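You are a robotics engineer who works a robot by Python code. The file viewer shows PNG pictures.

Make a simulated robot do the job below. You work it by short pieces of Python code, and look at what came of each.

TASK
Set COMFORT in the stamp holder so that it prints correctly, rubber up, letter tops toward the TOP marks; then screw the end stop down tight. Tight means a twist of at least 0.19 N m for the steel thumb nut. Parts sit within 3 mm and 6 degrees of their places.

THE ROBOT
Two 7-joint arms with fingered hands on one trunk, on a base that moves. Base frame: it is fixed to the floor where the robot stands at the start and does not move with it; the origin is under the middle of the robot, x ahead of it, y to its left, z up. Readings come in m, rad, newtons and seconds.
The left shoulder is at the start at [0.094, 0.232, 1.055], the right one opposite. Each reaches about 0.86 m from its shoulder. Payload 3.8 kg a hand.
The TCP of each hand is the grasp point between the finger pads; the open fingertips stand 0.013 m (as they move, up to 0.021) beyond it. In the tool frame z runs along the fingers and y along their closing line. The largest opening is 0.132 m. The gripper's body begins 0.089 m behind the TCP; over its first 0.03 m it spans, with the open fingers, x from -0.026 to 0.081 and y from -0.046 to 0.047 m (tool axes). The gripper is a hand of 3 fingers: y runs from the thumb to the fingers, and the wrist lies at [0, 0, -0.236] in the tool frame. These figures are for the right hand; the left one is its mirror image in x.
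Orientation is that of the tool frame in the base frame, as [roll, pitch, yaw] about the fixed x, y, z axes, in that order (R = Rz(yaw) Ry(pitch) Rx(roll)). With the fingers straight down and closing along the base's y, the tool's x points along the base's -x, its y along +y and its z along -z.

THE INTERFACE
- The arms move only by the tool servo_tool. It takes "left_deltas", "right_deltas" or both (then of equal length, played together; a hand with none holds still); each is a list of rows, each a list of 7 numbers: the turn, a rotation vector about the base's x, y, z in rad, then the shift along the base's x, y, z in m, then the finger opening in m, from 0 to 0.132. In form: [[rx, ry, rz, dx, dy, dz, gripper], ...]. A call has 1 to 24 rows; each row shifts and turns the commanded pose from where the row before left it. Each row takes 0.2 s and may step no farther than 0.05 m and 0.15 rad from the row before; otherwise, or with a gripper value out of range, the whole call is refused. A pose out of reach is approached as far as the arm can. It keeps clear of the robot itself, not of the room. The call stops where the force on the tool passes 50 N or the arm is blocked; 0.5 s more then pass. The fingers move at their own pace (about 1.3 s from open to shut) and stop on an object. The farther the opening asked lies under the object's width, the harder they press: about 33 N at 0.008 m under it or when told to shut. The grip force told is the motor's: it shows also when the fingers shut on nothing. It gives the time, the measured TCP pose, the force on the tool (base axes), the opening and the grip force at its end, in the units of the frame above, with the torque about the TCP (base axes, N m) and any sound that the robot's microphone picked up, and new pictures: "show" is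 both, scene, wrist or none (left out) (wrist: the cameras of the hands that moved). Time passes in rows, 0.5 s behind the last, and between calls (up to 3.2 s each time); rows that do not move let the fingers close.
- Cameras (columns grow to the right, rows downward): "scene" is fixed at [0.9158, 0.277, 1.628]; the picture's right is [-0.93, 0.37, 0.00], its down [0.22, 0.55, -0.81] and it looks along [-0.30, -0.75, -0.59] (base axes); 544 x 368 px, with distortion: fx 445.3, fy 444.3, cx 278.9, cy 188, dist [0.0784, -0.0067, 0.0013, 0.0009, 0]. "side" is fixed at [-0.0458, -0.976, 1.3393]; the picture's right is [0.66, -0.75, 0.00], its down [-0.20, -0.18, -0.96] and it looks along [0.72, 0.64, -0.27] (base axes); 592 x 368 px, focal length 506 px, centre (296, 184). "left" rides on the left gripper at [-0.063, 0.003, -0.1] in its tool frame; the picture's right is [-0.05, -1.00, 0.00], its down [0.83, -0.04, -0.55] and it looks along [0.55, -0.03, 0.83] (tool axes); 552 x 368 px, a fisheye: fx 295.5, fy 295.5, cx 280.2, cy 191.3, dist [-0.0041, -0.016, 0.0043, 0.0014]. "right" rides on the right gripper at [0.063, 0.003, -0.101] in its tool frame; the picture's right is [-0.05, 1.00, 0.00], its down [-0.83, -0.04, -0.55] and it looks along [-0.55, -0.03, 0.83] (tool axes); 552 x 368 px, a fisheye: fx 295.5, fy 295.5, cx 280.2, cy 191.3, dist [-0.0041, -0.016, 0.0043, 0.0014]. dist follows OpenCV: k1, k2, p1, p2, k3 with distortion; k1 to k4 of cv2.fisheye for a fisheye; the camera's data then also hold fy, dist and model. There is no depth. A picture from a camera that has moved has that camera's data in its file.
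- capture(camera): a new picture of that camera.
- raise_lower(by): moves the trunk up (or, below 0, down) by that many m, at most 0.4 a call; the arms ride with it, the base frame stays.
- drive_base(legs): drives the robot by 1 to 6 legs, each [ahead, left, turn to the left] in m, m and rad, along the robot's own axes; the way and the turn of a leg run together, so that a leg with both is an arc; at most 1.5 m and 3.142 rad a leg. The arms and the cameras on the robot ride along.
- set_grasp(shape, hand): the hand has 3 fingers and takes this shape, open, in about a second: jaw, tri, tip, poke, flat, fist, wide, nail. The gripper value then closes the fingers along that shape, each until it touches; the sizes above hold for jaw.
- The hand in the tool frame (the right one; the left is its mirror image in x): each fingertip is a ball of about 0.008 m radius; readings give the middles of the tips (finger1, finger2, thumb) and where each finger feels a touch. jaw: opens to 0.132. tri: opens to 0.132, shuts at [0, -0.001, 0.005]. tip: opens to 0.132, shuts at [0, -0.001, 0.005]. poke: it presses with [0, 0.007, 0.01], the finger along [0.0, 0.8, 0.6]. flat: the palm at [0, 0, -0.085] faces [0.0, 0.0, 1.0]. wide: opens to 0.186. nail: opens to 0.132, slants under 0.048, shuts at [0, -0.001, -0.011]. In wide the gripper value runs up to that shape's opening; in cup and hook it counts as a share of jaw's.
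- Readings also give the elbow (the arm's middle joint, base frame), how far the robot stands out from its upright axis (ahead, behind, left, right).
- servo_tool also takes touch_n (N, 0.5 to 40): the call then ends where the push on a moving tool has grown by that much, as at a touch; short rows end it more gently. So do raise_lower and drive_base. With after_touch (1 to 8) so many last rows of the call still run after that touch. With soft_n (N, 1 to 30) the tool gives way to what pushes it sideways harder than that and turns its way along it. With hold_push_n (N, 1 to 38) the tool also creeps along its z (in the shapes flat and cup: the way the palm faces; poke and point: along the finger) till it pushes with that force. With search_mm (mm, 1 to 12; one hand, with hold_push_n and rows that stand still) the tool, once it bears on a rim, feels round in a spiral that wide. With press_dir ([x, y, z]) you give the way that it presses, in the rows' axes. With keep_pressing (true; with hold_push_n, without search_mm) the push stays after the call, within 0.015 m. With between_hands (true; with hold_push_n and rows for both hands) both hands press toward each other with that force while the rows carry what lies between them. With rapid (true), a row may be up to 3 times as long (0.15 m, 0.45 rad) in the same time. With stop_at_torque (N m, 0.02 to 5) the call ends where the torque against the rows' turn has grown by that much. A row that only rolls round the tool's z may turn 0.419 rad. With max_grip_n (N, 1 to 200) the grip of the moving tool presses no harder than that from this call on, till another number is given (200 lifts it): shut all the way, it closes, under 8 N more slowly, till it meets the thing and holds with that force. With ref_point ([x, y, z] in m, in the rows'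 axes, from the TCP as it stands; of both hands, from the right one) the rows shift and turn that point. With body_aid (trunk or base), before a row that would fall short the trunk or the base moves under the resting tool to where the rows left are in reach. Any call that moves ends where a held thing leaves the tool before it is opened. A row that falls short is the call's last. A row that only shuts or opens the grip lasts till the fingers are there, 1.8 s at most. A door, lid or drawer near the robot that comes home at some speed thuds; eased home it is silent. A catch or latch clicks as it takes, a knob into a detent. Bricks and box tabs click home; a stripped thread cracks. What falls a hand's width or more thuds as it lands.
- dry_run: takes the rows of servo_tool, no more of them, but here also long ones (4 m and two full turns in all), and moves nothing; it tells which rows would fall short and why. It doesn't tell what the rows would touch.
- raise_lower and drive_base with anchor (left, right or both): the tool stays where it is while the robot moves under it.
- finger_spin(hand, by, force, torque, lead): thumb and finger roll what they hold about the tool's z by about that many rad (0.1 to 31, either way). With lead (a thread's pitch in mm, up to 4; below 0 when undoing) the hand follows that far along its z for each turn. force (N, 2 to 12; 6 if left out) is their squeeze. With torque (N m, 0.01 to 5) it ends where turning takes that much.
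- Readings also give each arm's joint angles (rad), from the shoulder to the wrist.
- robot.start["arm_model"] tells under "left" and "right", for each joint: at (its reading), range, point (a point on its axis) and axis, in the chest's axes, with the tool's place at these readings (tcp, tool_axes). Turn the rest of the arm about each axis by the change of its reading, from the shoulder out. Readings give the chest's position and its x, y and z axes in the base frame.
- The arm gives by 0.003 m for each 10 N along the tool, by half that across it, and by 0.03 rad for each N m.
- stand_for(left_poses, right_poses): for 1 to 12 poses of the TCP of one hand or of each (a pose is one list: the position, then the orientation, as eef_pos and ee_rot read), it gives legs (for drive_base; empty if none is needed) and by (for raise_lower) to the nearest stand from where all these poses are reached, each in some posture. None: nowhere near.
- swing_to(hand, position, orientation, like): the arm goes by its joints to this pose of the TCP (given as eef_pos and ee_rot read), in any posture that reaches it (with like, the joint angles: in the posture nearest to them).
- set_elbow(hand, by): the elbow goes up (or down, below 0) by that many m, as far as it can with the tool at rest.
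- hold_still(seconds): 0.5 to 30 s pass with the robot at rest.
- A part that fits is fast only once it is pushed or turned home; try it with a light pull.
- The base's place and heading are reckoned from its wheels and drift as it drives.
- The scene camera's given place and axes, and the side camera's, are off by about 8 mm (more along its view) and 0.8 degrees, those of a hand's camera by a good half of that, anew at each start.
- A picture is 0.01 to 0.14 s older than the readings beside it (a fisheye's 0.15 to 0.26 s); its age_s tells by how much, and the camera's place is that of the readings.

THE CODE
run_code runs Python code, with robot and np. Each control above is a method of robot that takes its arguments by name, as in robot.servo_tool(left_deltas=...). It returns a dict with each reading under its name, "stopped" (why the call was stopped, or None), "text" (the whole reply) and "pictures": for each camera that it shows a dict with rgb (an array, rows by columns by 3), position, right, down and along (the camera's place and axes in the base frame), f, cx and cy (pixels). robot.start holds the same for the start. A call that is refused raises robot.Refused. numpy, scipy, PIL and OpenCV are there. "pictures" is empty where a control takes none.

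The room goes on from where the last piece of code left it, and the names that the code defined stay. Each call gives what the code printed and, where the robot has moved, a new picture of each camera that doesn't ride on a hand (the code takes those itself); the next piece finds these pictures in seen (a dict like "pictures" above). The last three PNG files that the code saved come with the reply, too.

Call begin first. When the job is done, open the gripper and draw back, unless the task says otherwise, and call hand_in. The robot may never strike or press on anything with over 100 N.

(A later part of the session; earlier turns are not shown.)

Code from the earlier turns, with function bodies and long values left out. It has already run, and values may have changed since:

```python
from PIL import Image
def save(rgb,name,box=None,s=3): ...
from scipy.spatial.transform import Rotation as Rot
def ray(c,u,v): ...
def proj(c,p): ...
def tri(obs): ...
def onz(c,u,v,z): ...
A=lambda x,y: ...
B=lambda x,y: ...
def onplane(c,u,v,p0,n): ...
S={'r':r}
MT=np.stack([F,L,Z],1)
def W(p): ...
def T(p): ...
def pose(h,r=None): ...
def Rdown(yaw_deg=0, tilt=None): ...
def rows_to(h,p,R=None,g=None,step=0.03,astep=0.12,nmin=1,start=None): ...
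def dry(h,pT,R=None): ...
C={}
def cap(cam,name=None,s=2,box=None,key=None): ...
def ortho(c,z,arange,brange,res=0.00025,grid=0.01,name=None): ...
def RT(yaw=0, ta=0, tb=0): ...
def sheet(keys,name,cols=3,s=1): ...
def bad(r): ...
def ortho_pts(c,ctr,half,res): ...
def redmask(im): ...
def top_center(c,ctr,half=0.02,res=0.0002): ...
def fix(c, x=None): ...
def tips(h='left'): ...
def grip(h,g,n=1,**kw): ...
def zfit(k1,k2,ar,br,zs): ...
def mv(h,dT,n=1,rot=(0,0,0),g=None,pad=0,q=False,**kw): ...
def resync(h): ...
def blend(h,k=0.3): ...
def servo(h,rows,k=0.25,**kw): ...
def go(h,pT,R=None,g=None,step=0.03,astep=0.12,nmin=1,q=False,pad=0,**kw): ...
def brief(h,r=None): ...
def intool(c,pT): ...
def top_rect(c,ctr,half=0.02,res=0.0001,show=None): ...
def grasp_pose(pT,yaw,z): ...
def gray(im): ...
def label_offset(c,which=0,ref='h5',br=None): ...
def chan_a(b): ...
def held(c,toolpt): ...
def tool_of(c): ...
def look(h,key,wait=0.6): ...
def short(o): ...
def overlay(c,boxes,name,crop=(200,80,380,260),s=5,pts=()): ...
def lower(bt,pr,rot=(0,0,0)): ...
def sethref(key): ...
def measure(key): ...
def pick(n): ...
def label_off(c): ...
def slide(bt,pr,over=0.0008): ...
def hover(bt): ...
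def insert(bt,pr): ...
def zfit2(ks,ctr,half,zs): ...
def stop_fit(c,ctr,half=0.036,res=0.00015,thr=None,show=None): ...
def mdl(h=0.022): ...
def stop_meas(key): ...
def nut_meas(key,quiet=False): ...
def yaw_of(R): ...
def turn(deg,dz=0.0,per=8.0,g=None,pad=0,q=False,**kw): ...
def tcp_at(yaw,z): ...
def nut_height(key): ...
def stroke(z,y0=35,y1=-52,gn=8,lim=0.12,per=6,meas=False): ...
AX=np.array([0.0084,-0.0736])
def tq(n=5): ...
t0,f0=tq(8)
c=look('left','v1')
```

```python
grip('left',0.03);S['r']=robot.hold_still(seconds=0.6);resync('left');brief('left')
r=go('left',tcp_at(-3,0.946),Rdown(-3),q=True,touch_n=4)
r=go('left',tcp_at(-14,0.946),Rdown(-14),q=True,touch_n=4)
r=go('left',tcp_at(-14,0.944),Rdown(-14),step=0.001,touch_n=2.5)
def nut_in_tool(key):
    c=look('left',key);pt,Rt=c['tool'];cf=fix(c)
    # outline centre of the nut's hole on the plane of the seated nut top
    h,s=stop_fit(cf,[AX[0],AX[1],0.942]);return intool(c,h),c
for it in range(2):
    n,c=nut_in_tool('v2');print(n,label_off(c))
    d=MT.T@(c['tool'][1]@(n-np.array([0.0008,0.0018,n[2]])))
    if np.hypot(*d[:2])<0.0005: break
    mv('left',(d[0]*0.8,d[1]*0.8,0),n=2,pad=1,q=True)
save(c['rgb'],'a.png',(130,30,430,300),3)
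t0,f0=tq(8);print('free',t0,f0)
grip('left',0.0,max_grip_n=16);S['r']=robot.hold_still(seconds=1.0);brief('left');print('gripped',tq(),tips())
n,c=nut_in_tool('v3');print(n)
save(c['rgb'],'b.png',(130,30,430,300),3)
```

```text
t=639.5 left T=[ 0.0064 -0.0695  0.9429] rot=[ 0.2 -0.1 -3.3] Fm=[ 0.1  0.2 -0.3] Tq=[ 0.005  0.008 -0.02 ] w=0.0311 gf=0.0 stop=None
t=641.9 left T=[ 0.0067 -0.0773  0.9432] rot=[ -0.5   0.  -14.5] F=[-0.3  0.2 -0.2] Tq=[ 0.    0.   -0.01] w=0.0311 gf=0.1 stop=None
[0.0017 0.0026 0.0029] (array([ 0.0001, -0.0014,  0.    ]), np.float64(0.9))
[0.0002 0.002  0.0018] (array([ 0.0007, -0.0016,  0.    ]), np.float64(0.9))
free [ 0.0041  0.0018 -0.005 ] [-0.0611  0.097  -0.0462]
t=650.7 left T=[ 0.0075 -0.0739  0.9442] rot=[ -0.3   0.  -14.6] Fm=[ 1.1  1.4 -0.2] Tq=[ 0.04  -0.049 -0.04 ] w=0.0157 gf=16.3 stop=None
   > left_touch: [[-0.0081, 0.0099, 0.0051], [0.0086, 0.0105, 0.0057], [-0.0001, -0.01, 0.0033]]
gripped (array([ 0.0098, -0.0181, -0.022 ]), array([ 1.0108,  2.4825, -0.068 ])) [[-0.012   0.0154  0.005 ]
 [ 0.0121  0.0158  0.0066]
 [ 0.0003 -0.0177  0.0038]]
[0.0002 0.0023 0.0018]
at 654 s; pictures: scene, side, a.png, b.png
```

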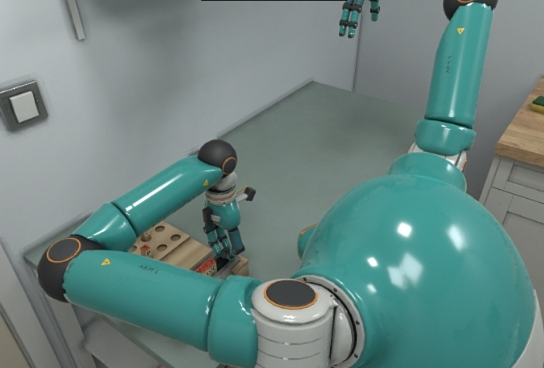

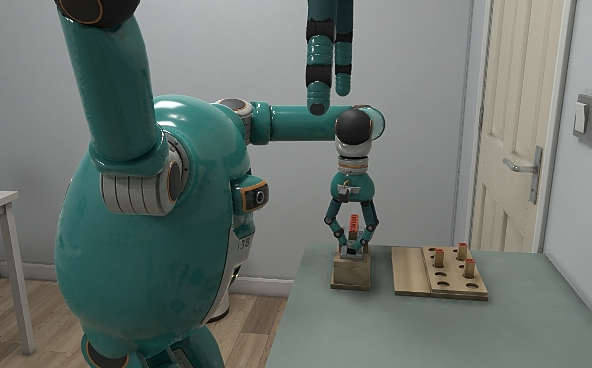

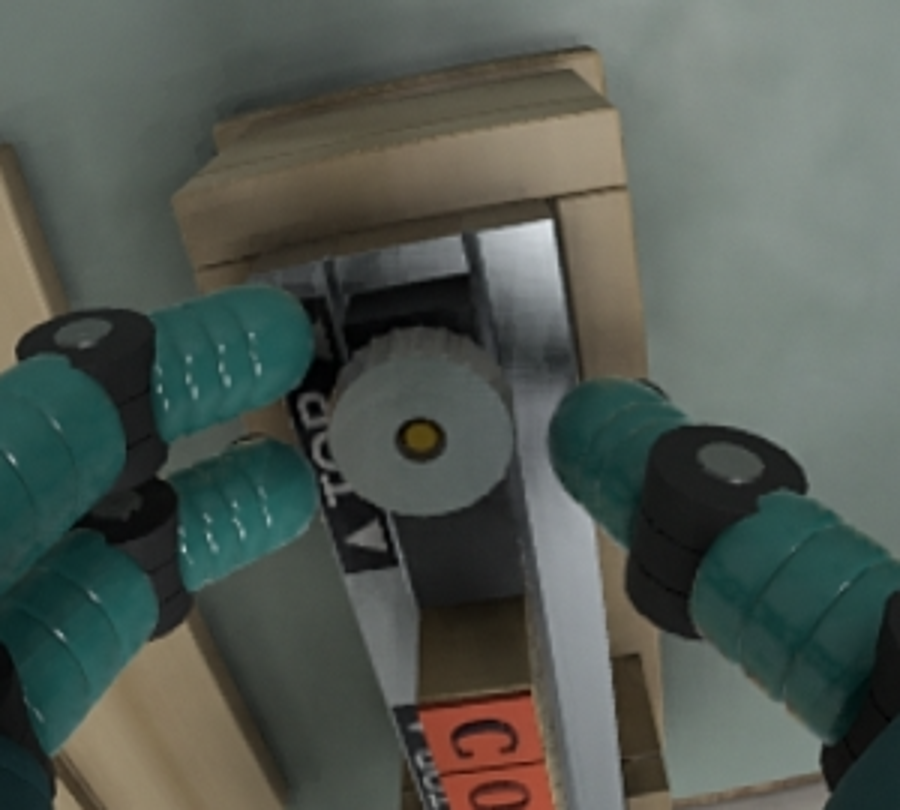

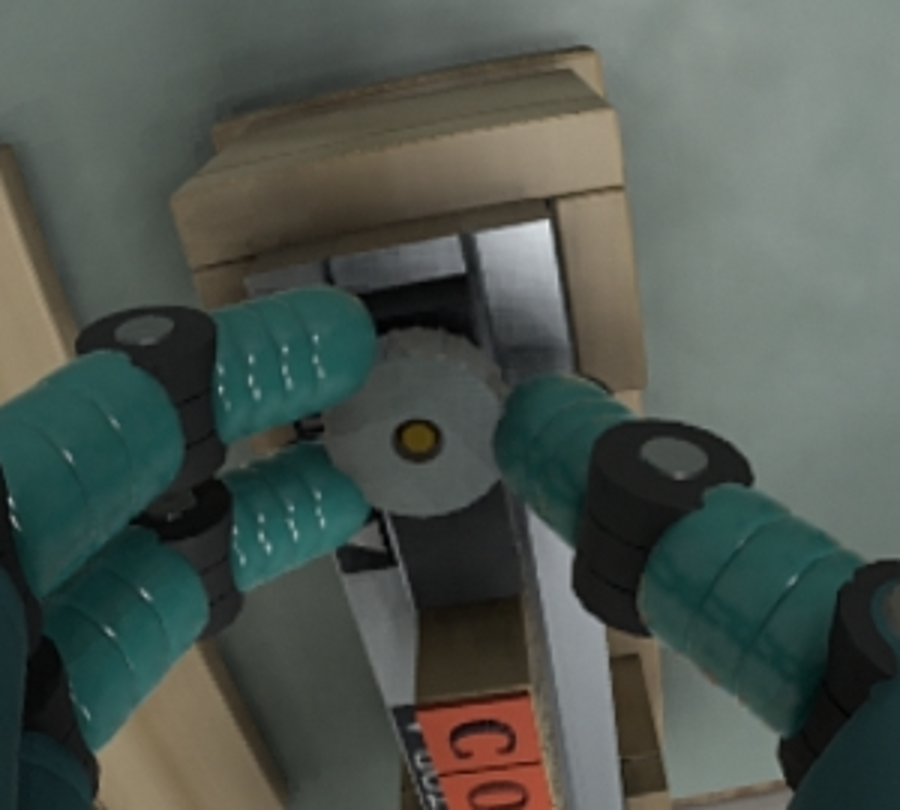

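```python
PIV=np.array([0.0002,0.002,0.0])
r=turn(-28,per=1.2,stop_at_torque=0.26)
t,f=tq(4);print(round(yaw_of(pose('left')[1]),1),'torque',t-t0,'force',f,tips())
n,c=nut_in_tool('v4');print(n,label_off(c));brief('left')
save(c['rgb'],'b.png',(130,30,430,300),3)
save(cap('side')['rgb'],'c.png',(320,200,390,300),8)
```

```text
t=659.8 left T=[ 0.0076 -0.0736  0.9439] rot=[ -0.   -0.  -42.2] F=[-1.7  1.9  0.5] Tq=[0.016 0.025 0.15 ] w=0.0159 gf=16.2 stop=None
   > left_touch: [[-0.0069, 0.0107, 0.0042], [0.0078, 0.0115, 0.0042], [0.0002, -0.0113, 0.0045]]
-42.3 torque [ 0.01   -0.0168  0.1775] force [-1.8854  2.467  -0.0075] [[-0.011   0.0152  0.0039]
 [ 0.0115  0.0157  0.005 ]
 [ 0.0003 -0.0177  0.0038]]
NO LABEL
[0.0011 0.002  0.0024] (array([0., 0., 0.]), np.float64(0.74))
t=662.4 left T=[ 0.0076 -0.0736  0.9439] rot=[  0.1  -0.1 -42.3] Fm=[-2.2  2.4 -0.2] Tq=[-0.006  0.028  0.18 ] w=0.0169 gf=15.9 stop=None
   > left_touch: [[-0.0065, 0.0115, 0.0036], [0.0078, 0.0116, 0.0048], [0.001, -0.0109, 0.0041]]
at 662 s; pictures: scene, side, b.png, c.png
```

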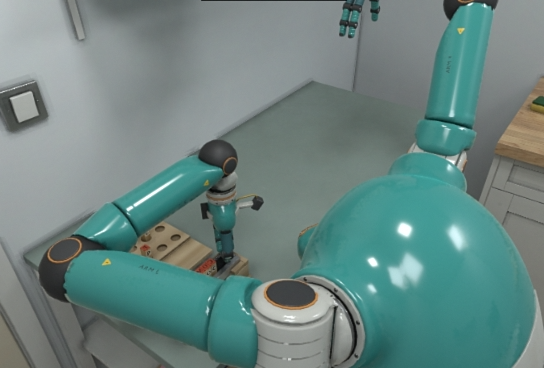

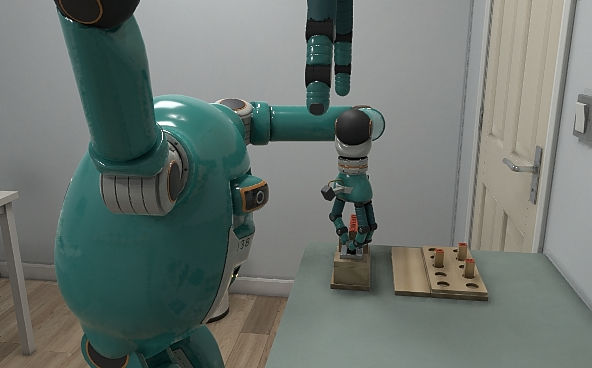

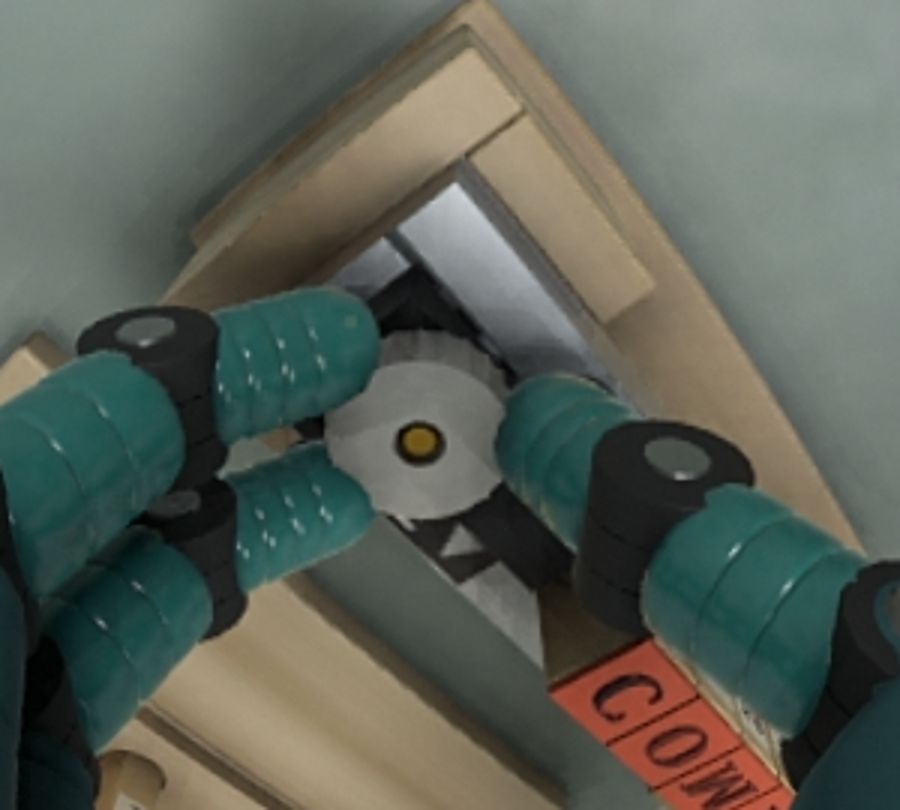

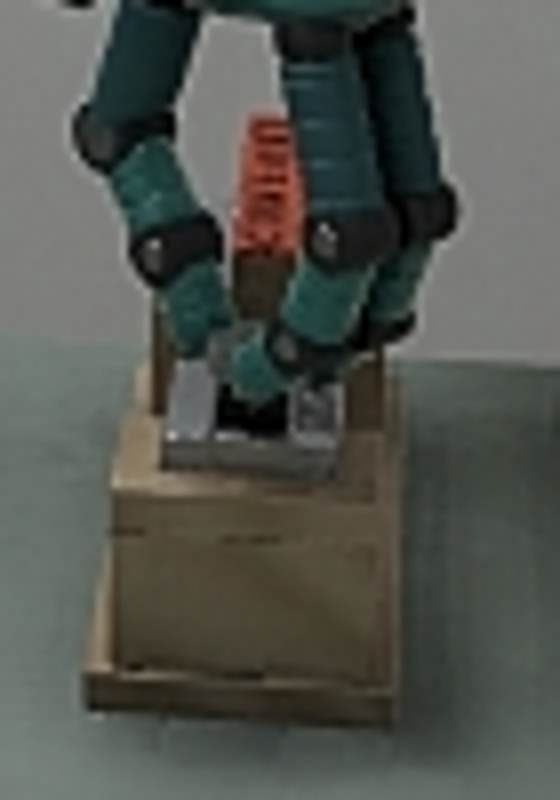

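```python
def regrip(yaw,gn):
    grip('left',0.03);S['r']=robot.hold_still(seconds=0.6);resync('left')
    r=go('left',tcp_at(yaw,0.9442),Rdown(yaw),q=True,touch_n=4)
    for it in range(3):
        n,c=nut_in_tool('v2');print('nut in tool',n)
        d=MT.T@(c['tool'][1]@(n-np.array([0.0005,0.0018,n[2]])))
        if np.hypot(*d[:2])<0.0007 or it==2: break
        mv('left',(d[0]*0.8,d[1]*0.8,0),n=2,pad=1,q=True)
    t0,f0=tq(6);print('free',t0,f0)
    grip('left',0.0,max_grip_n=gn);S['r']=robot.hold_still(seconds=0.8);brief('left')
    return t0
t0=regrip(-6,18)
nut_in_tool('v5')
r=turn(-20,per=1.5,stop_at_torque=0.28)
t,f=tq(3);print(round(yaw_of(pose('left')[1]),1),'torque',t-t0,'force',f,tips())
nut_in_tool('v6')
if t[2]-t0[2]<0.245 and not bad(r):
    r=turn(-20,per=1.5,stop_at_torque=0.12)
    t,f=tq(5);print(round(yaw_of(pose('left')[1]),1),'torque',t-t0,'force',f,tips())
n,c=nut_in_tool('v7');print(n);brief('left')
save(np.hstack([C[k]['rgb'][120:230,215:325] for k in('v5','v6','v7')]),'a.png',None,5)
save(c['rgb'],'b.png',(130,30,430,300),3)
```

```text
nut in tool [-0.0017  0.0036  0.0011]
nut in tool [0.0011 0.0016 0.0012]
free [ 0.0106  0.0011 -0.0017] [-0.0126 -0.0197  0.1183]
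t=672.9 left T=[ 0.0087 -0.0758  0.9424] rot=[-0.2  0.2 -5.8] Fm=[-0.4 -0.6 -0.3] Tq=[ 0.    0.   -0.03] w=0.0157 gf=18.1 stop=None
   > left_touch: [[-0.0075, 0.0107, 0.0052], [0.0079, 0.0114, 0.0045], [-0.0005, -0.011, 0.004]]
t=677.9 left T=[ 0.0079 -0.0731  0.9438] rot=[ -0.2   0.1 -25.7] F=[0.5 4.4 0.4] Tq=[-0.057 -0.07   0.06 ] w=0.0155 gf=17.8 stop=None
   > left_touch: [[-0.0092, 0.0129, 0.0103], [0.0075, 0.0089, 0.0051], [-0.0009, -0.0113, 0.0042]]
-25.7 torque [-0.0471 -0.0767  0.095 ] force [-0.1076  4.0018  0.1967] [[-0.0123  0.0152  0.005 ]
 [ 0.0125  0.0136  0.0051]
 [-0.0007 -0.0168  0.0035]]
t=682.8 left T=[ 0.0094 -0.0716  0.9444] rot=[ -0.2  -0.2 -34.8] F=[-1.   0.7  0.5] Tq=[-0.093 -0.071  0.15 ] w=0.0154 gf=18.0 stop=stopped in row 8 (left hand): the torque grew by the amount asked; the commanded pose is now the measured one
   > left_touch: [[-0.0079, 0.0138, 0.0118], [0.0067, 0.0092, 0.0045], [0.0006, -0.0114, 0.0035]]
   > stopped in row 8 (left hand): the torque grew by the amount asked; the commanded pose is now the measured one
-34.8 torque [-0.0805 -0.0585  0.1577] force [-0.5206  1.0903 -0.044 ] [[-0.012   0.0167  0.0064]
 [ 0.0122  0.0119  0.0058]
 [-0.0007 -0.0168  0.0035]]
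[-0.0017  0.0017  0.0019]
t=686.0 left T=[ 0.0094 -0.0716  0.9444] rot=[ -0.1  -0.3 -34.8] Fm=[-0.7  1.2  0.2] Tq=[-0.048 -0.076  0.15 ] w=0.0147 gf=18.2 stop=None
   > left_touch: [[-0.0082, 0.0137, 0.0124], [0.0066, 0.01, 0.0044], [0.0003, -0.0113, 0.0038]]
at 686 s; pictures: scene, side, a.png, b.png
```

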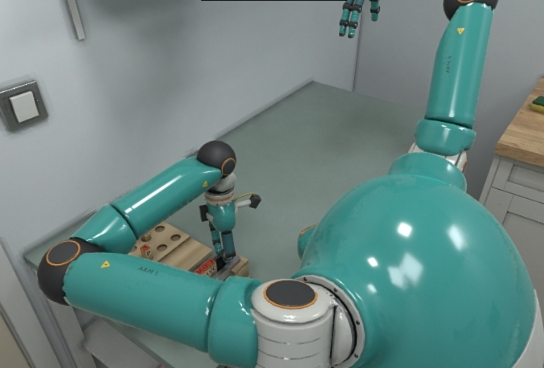

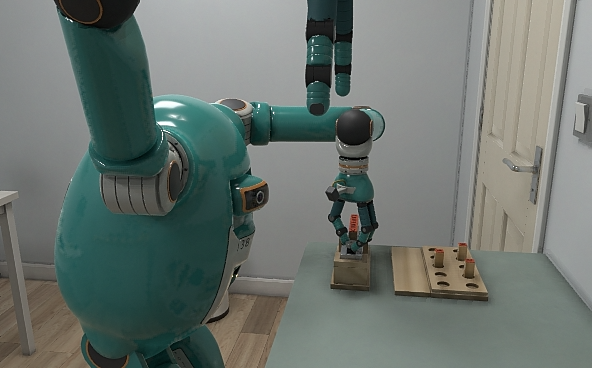

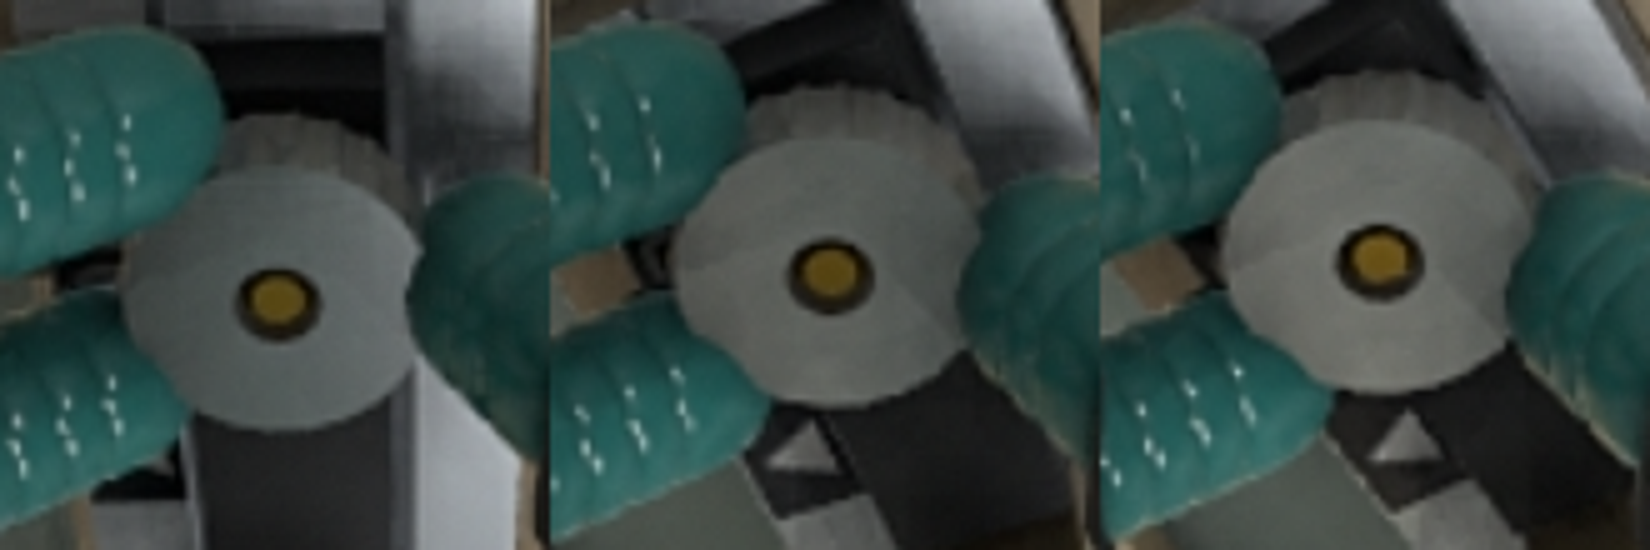

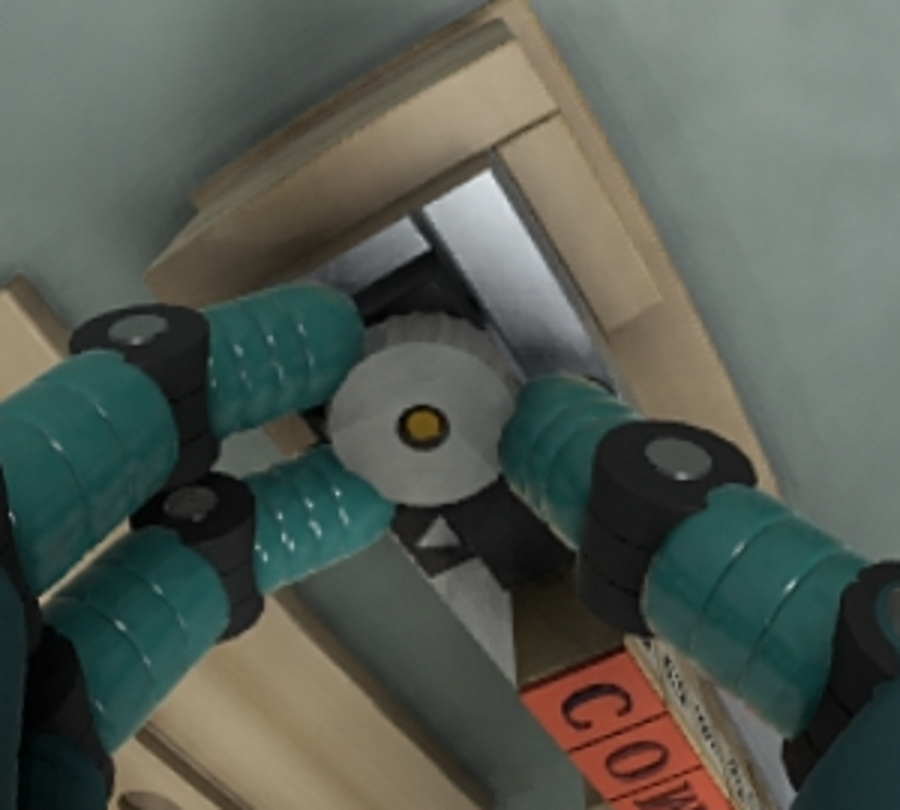

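```python
def Rt_(yaw): return Rdown(yaw)@Rot.from_euler('x',-2.5,degrees=True).as_matrix()
def regrip(yaw,gn,z=0.9452,xo=0.0008):
    grip('left',0.03);S['r']=robot.hold_still(seconds=0.6);resync('left')
    mv('left',(0,0,0.002),q=True)
    r=go('left',tcp_at(yaw,z),Rt_(yaw),q=True,touch_n=4)
    for it in range(4):
        n,c=nut_in_tool('v2');zc=T(c['tool'][0])[2];print('nut in tool',n,'z',round(zc,4),round(S['r']['left_eef_pos'][2],4))
        d=MT.T@(c['tool'][1]@(n-np.array([xo,0.0018,n[2]])))
        if np.hypot(*d[:2])<0.0007 or it==3: break
        mv('left',(d[0]*0.7,d[1]*0.7,0),n=2,pad=1,q=True)
    t0,f0=tq(6);print('free',t0,f0)
    grip('left',0.0,max_grip_n=gn);S['r']=robot.hold_still(seconds=0.8);brief('left')
    return t0
t0=regrip(-3,28)
n,c=nut_in_tool('v5');print(n);brief('left')
save(c['rgb'],'b.png',(130,30,430,300),3)
save(cap('side')['rgb'],'c.png',(330,220,375,265),16)
```

```text
nut in tool [0.0006 0.0025 0.0036] z 0.9454 0.944
nut in tool [0.0006 0.0024 0.0036] z 0.9455 0.9441
free [-0.0102  0.0026 -0.0133] [ 0.1616 -0.0381  0.0917]
t=696.7 left T=[ 0.0078 -0.0736  0.9429] rot=[-0.2 -2.6 -3.1] Fm=[-0.1  0.2  0. ] Tq=[0.005 0.008 0.06 ] w=0.0162 gf=19.2 stop=None
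   > left_touch: [[-0.0092, 0.0108, 0.0049], [0.0082, 0.0105, 0.0052], [-0.0003, -0.0118, 0.0037]]
[-0.0009  0.0017  0.0017]
t=697.3 left T=[ 0.0078 -0.0736  0.9429] rot=[-0.2 -2.6 -3.1] Fm=[-0.3  0.6 -0.3] Tq=[-0.031  0.008  0.08 ] w=0.0162 gf=19.3 stop=None
   > left_touch: [[-0.0092, 0.0103, 0.0049], [0.0082, 0.0097, 0.0045], [0.0001, -0.0106, 0.0044]]
at 697 s; pictures: scene, side, b.png, c.png
```

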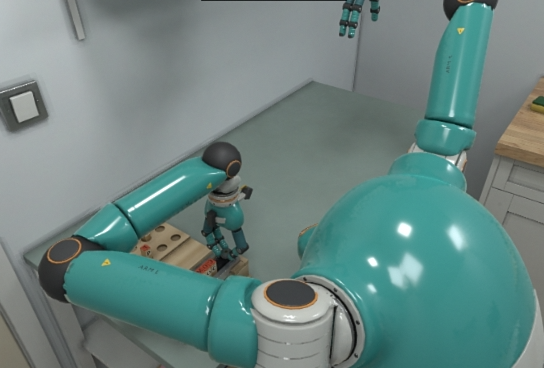

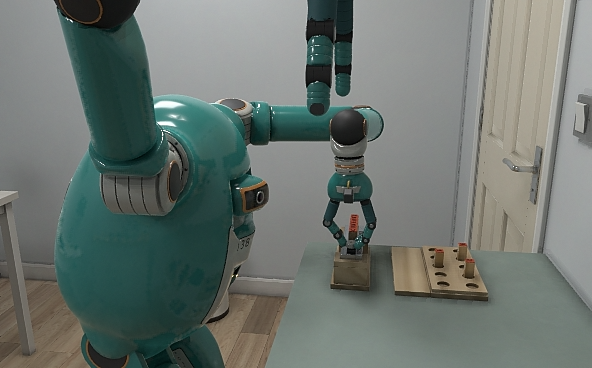

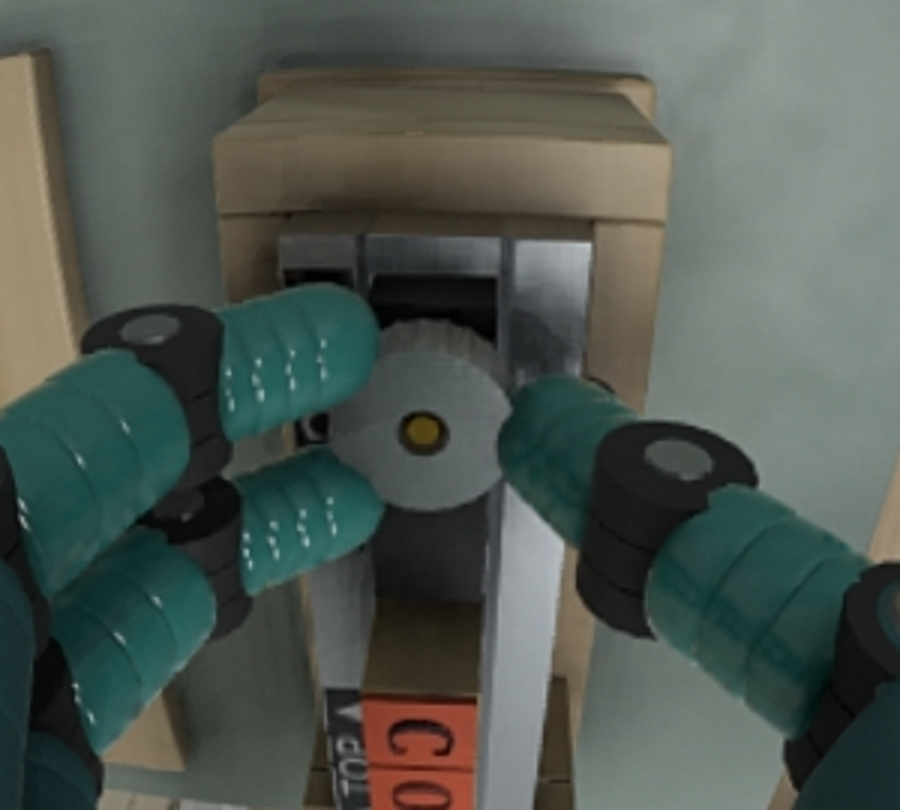

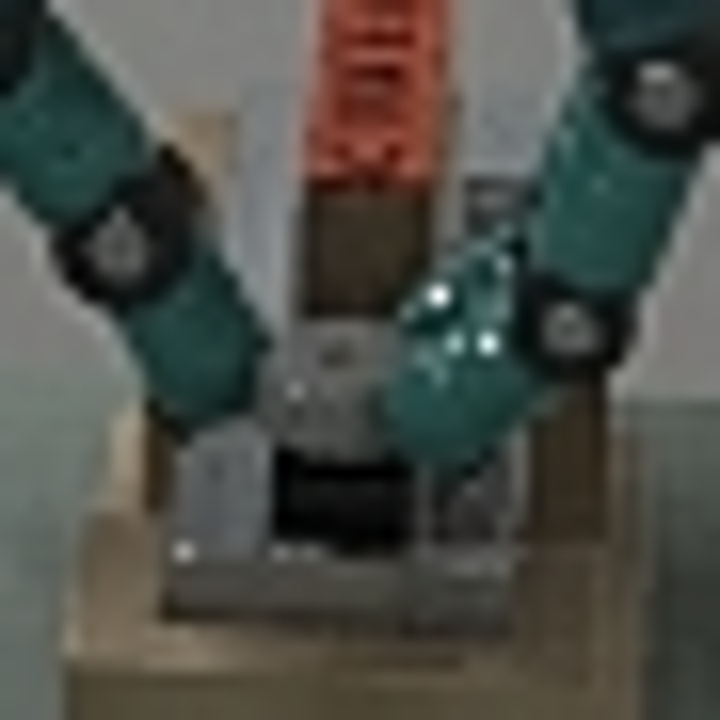

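```python
t,f=tq(2);print('torque',t-t0,f,'grip',S['r']['left_grip_force'])
PIV=np.array([0.0,0.0018,0.0]);ks=['v5']
for i in range(5):
    r=turn(-7,per=1.4,stop_at_torque=max(0.1,0.32-(t[2]-t0[2])),q=True)
    t,f=tq(3);print(round(yaw_of(pose('left')[1]),1),'torque',t-t0,'force',f,'grip',S['r']['left_grip_force'],S['r'].get('left_touch'))
    C[f'w{i}']=cap('left');ks.append(f'w{i}')
    if t[2]-t0[2]>0.25 or np.hypot(*f[:2])>9: break
brief('left')
ims=[C[k]['rgb'][120:230,215:325] for k in ks]
while len(ims)<6: ims.append(np.zeros_like(ims[0]))
save(np.vstack([np.hstack(ims[:3]),np.hstack(ims[3:])]),'a.png',None,4.5)
```

```text
torque [ 0.0117 -0.0095  0.0283] [ 0.3043  0.4108 -0.075 ] grip 19.9
-9.7 torque [ 0.0125 -0.0238  0.1533] force [ 0.8797  1.487  -0.19  ] grip 28.1 [[-0.0098, 0.0115, 0.0048], [0.0091, 0.0091, 0.0053], [-0.0001, -0.011, 0.0038]]
-16.8 torque [ 0.0033 -0.0258  0.19  ] force [-0.7246  0.3209  0.14  ] grip 28.0 [[-0.0079, 0.0111, 0.0047], [0.0091, 0.0094, 0.005], [0.001, -0.0111, 0.0038]]
-23.6 torque [0.011  0.0048 0.21  ] force [-0.3903 -0.2885 -0.03  ] grip 28.0 [[-0.008, 0.0109, 0.006], [0.0092, 0.0099, 0.0051], [0.0007, -0.0107, 0.0037]]
-30.6 torque [0.0156 0.0058 0.23  ] force [-0.9232  1.4767 -0.0067] grip 28.4 [[-0.0076, 0.0099, 0.0051], [0.0072, 0.01, 0.0047], [0.001, -0.0115, 0.0038]]
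-37.6 torque [ 0.0215 -0.0098  0.25  ] force [-1.2067  0.6807 -0.0367] grip 27.8 [[-0.0076, 0.0102, 0.0047], [0.0082, 0.0115, 0.0048], [0.0008, -0.0117, 0.0043]]
t=712.6 left T=[ 0.007  -0.0745  0.9443] rot=[ -0.7  -2.4 -37.6] Fm=[-1.6  0.4  0.4] Tq=[0.028 0.006 0.24 ] w=0.0155 gf=27.8 stop=None
   > left_touch: [[-0.0076, 0.0102, 0.0047], [0.0082, 0.0115, 0.0048], [0.0008, -0.0117, 0.0043]]
at 713 s; pictures: scene, side, a.png
```

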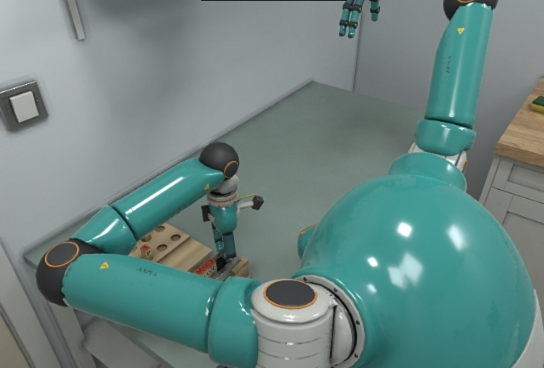

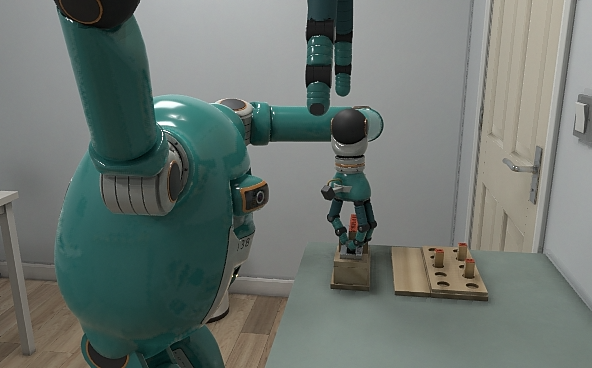

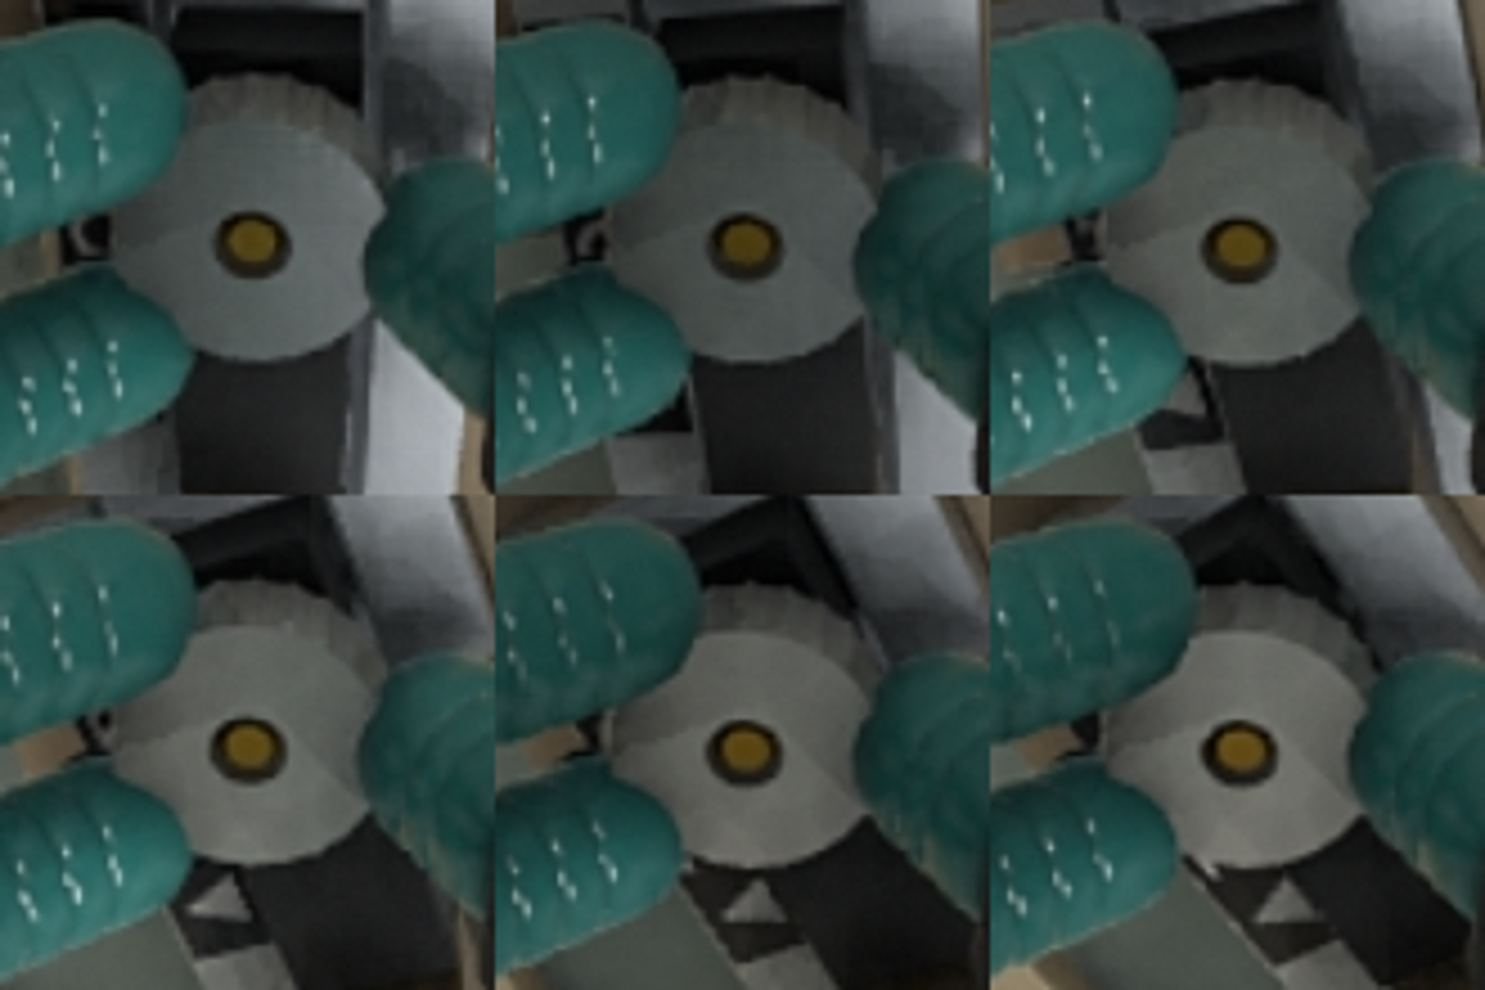

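```python
r=turn(-6,per=1.2,stop_at_torque=0.1,q=True)
t,f=tq(8);print(round(yaw_of(pose('left')[1]),1),'raw torque',t,'force',f,'grip',S['r']['left_grip_force'],S['r'].get('left_touch'));brief('left')
grip('left',0.032);t,f=tq(4);print('released',t,f);resync('left')
r=mv('left',(0,0,0.045),n=6,touch_n=4)
go('left',[0.007,-0.06,0.995],Rdown(0),g=0.08)
look('left','z0')
go('left',[0.007,0.045,0.995],Rdown(0),q=True);look('left','z1')
go('left',[0.03,0.0,1.0],Rdown(90),q=True);look('left','z2')
go('left',[0.09,0.0,0.99],Rdown(90),q=True);look('left','z3')
for k in ('z0','z1'): print(label_off(C[k]))
ims=[ortho(fix(C[k]),0.95,(-0.015,0.035),(-0.1,0.095),0.00015) for k in ['z0','z1','z2']]
Image.fromarray(np.vstack(ims)).save('a.png')
save(C['z3']['rgb'],'b.png',(100,60,460,300),3.5)
save(C['z0']['rgb'],'c.png',(130,0,430,330),3)
```

```text
-43.4 raw torque [-0.0123 -0.0099  0.2412] force [-1.0832 -0.0002  0.095 ] grip 28.3 [[-0.0076, 0.0094, 0.0047], [0.0083, 0.0108, 0.0053], [0.0014, -0.0111, 0.0034]]
t=718.6 left T=[ 0.0069 -0.0739  0.9442] rot=[ -1.   -2.5 -43.4] Fm=[-1.2  0.  -0.3] Tq=[-0.011  0.019  0.24 ] w=0.0156 gf=28.3 stop=None
   > left_touch: [[-0.0076, 0.0094, 0.0047], [0.0083, 0.0108, 0.0053], [0.0014, -0.0111, 0.0034]]
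released [-0.0012 -0.0111  0.005 ] [-0.0438 -0.1381  0.1425]
t=724.3 left T=[ 0.0058 -0.0749  0.9889] rot=[ -1.1  -2.5 -44. ] F=[ 0.1 -0.3 -0.9] Tq=[-0.005 -0.008 -0.01 ] w=0.032 gf=0.2 stop=None
t=726.1 left T=[ 0.0068 -0.0598  0.9973] rot=[ 0.1 -0.  -0.1] F=[0.3 0.1 1.1] Tq=[-0.014 -0.003 -0.01 ] w=0.0797 gf=0.0 stop=None
(array([ 0.0003, -0.0012,  0.    ]), np.float64(0.9))
(array([ 0.0002, -0.0009,  0.    ]), np.float64(0.92))
at 734 s; pictures: scene, side, a.png, b.png, c.png
```

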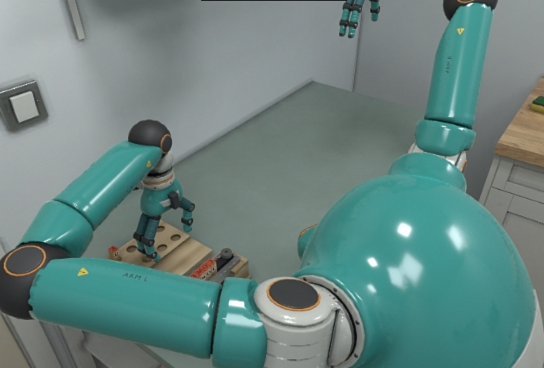

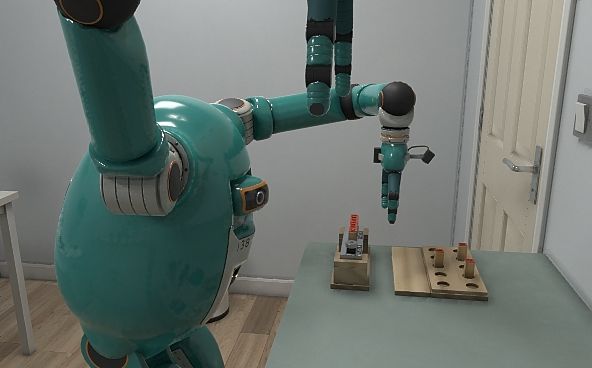

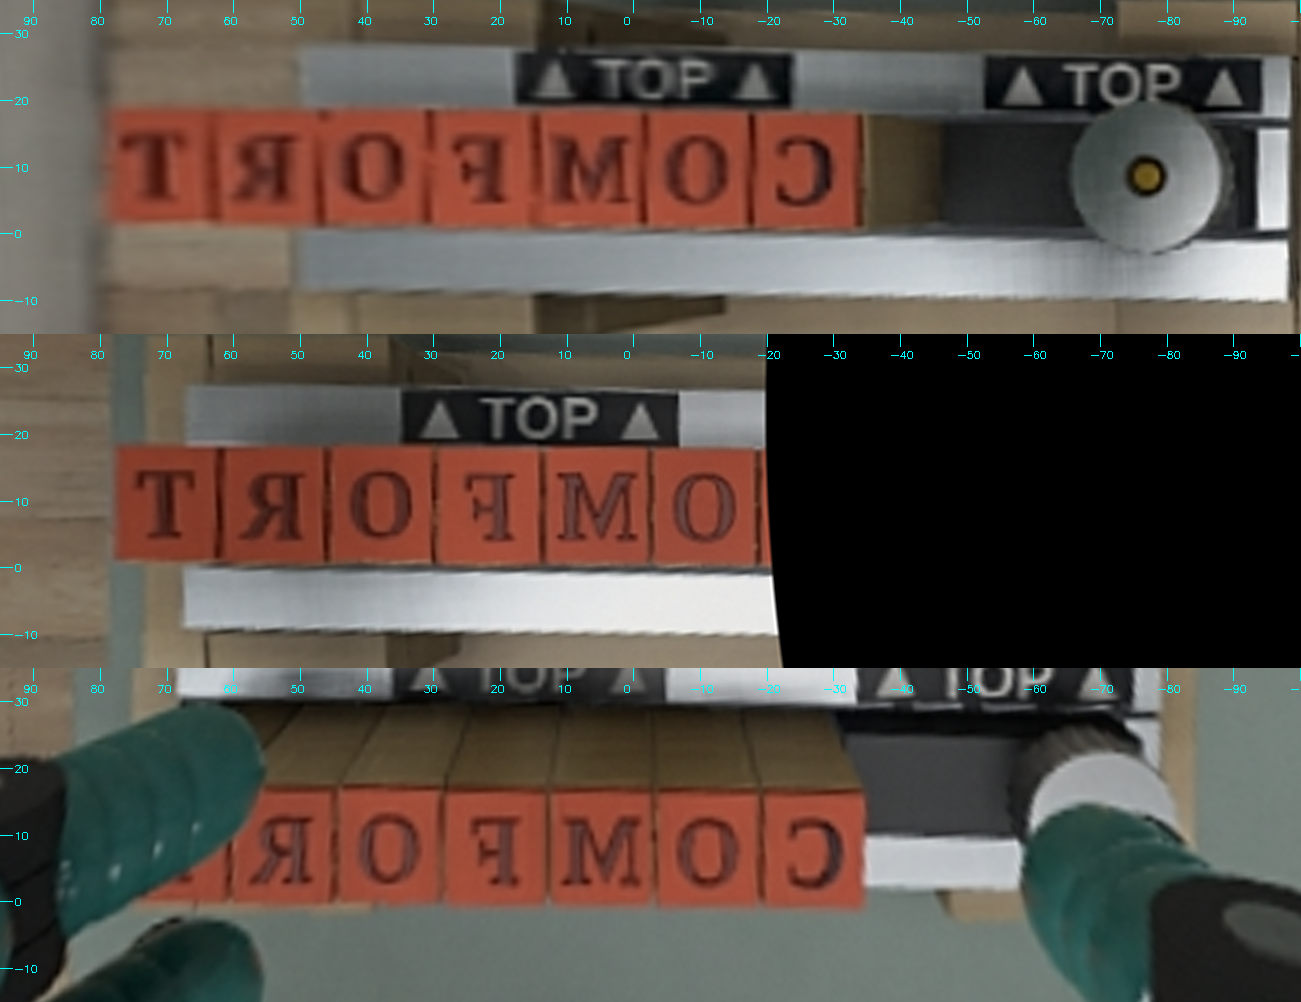

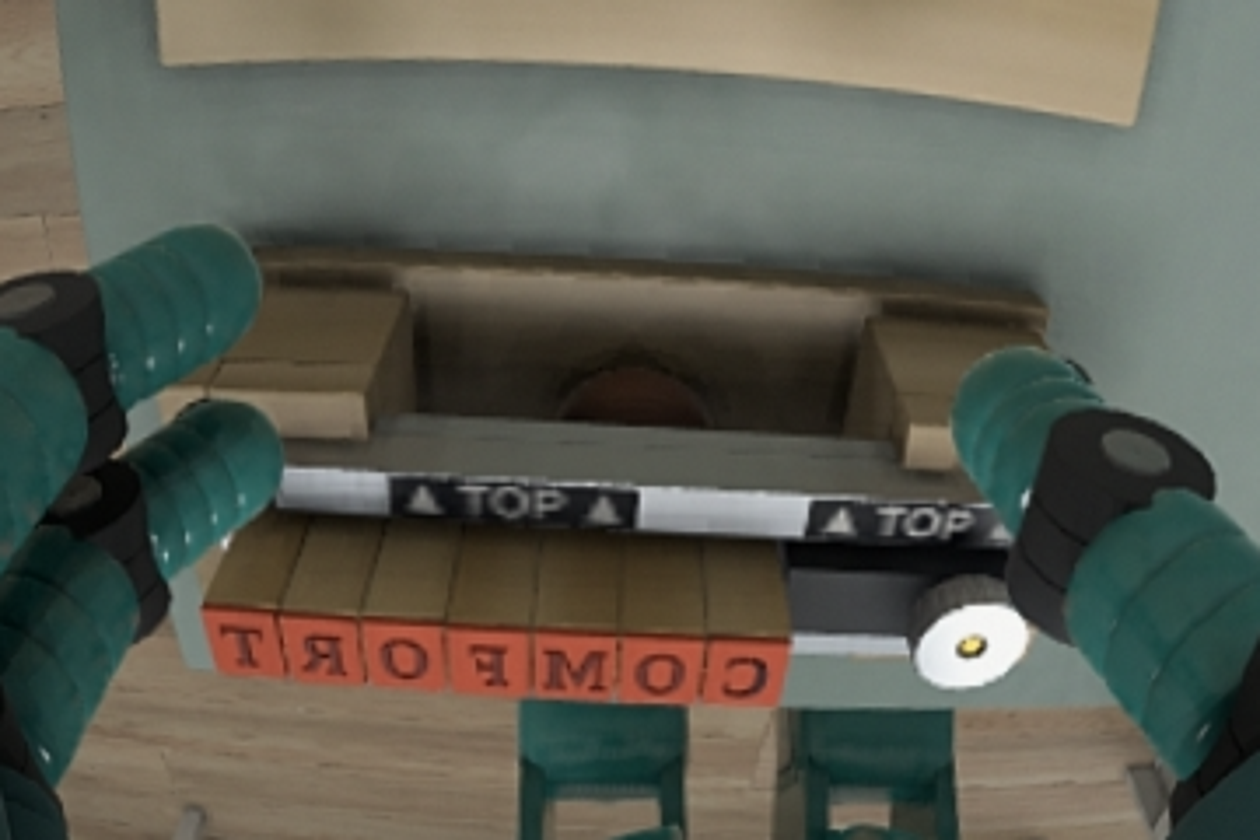

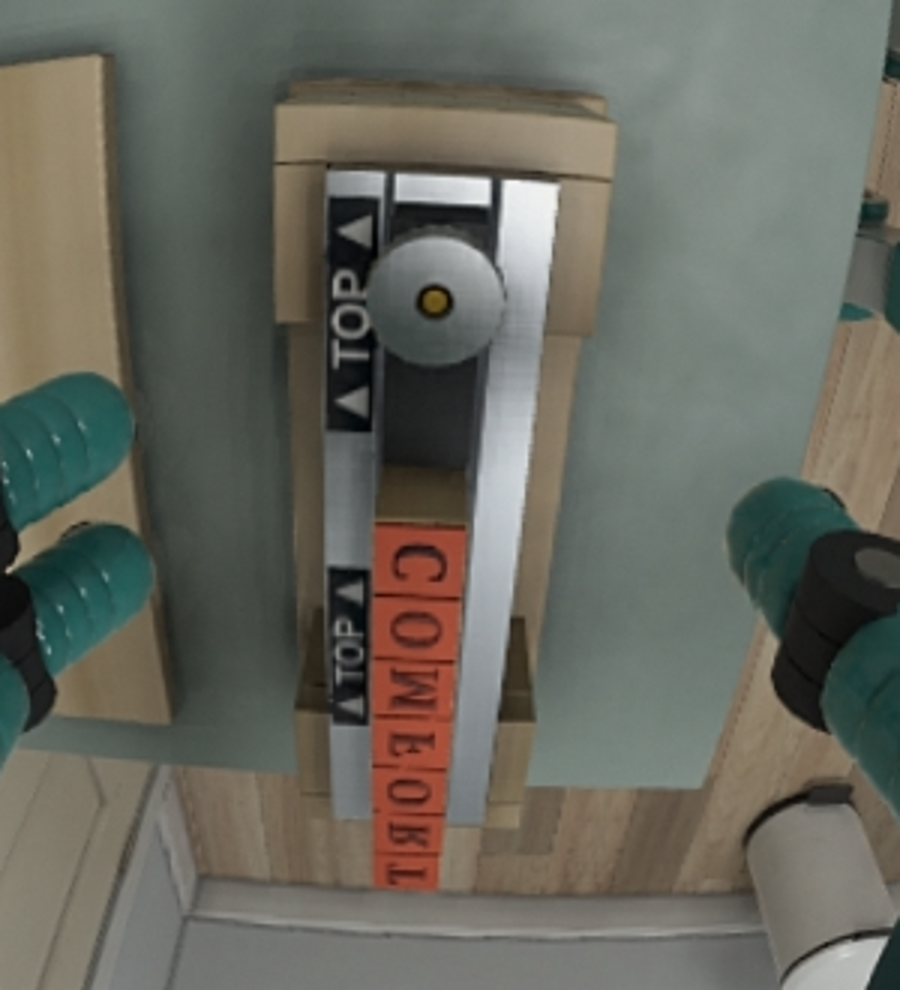

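```python
im=ortho(fix(C['z0']),0.95,(-0.015,0.035),(-0.1,0.095),0.0002,grid=0)
Image.fromarray(im[:,::-1]).save('a.png')
go('left',[0.12,0.0,1.08],Rdown(90),g=0.132)
c=look('left','z4');save(c['rgb'],'b.png',None,2)
go('left',[0.0,0.12,1.16],Rdown(90))
save(cap('side')['rgb'],'c.png',(310,200,510,320),5)
```

```text
t=735.2 left T=[ 0.1191 -0.0002  1.0842] rot=[ 0.2  0.2 89.8] F=[ 0.5  0.  -0.4] Tq=[-0.009  0.041 -0.01 ] w=0.131 gf=0.1 stop=None
t=737.8 left T=[0.0012 0.1199 1.1587] rot=[-0.4  0.  90. ] F=[ 0.  -0.1 -0.1] Tq=[-0.003  0.014  0.01 ] w=0.131 gf=0.0 stop=None
at 738 s; pictures: scene, side, a.png, b.png, c.png
```

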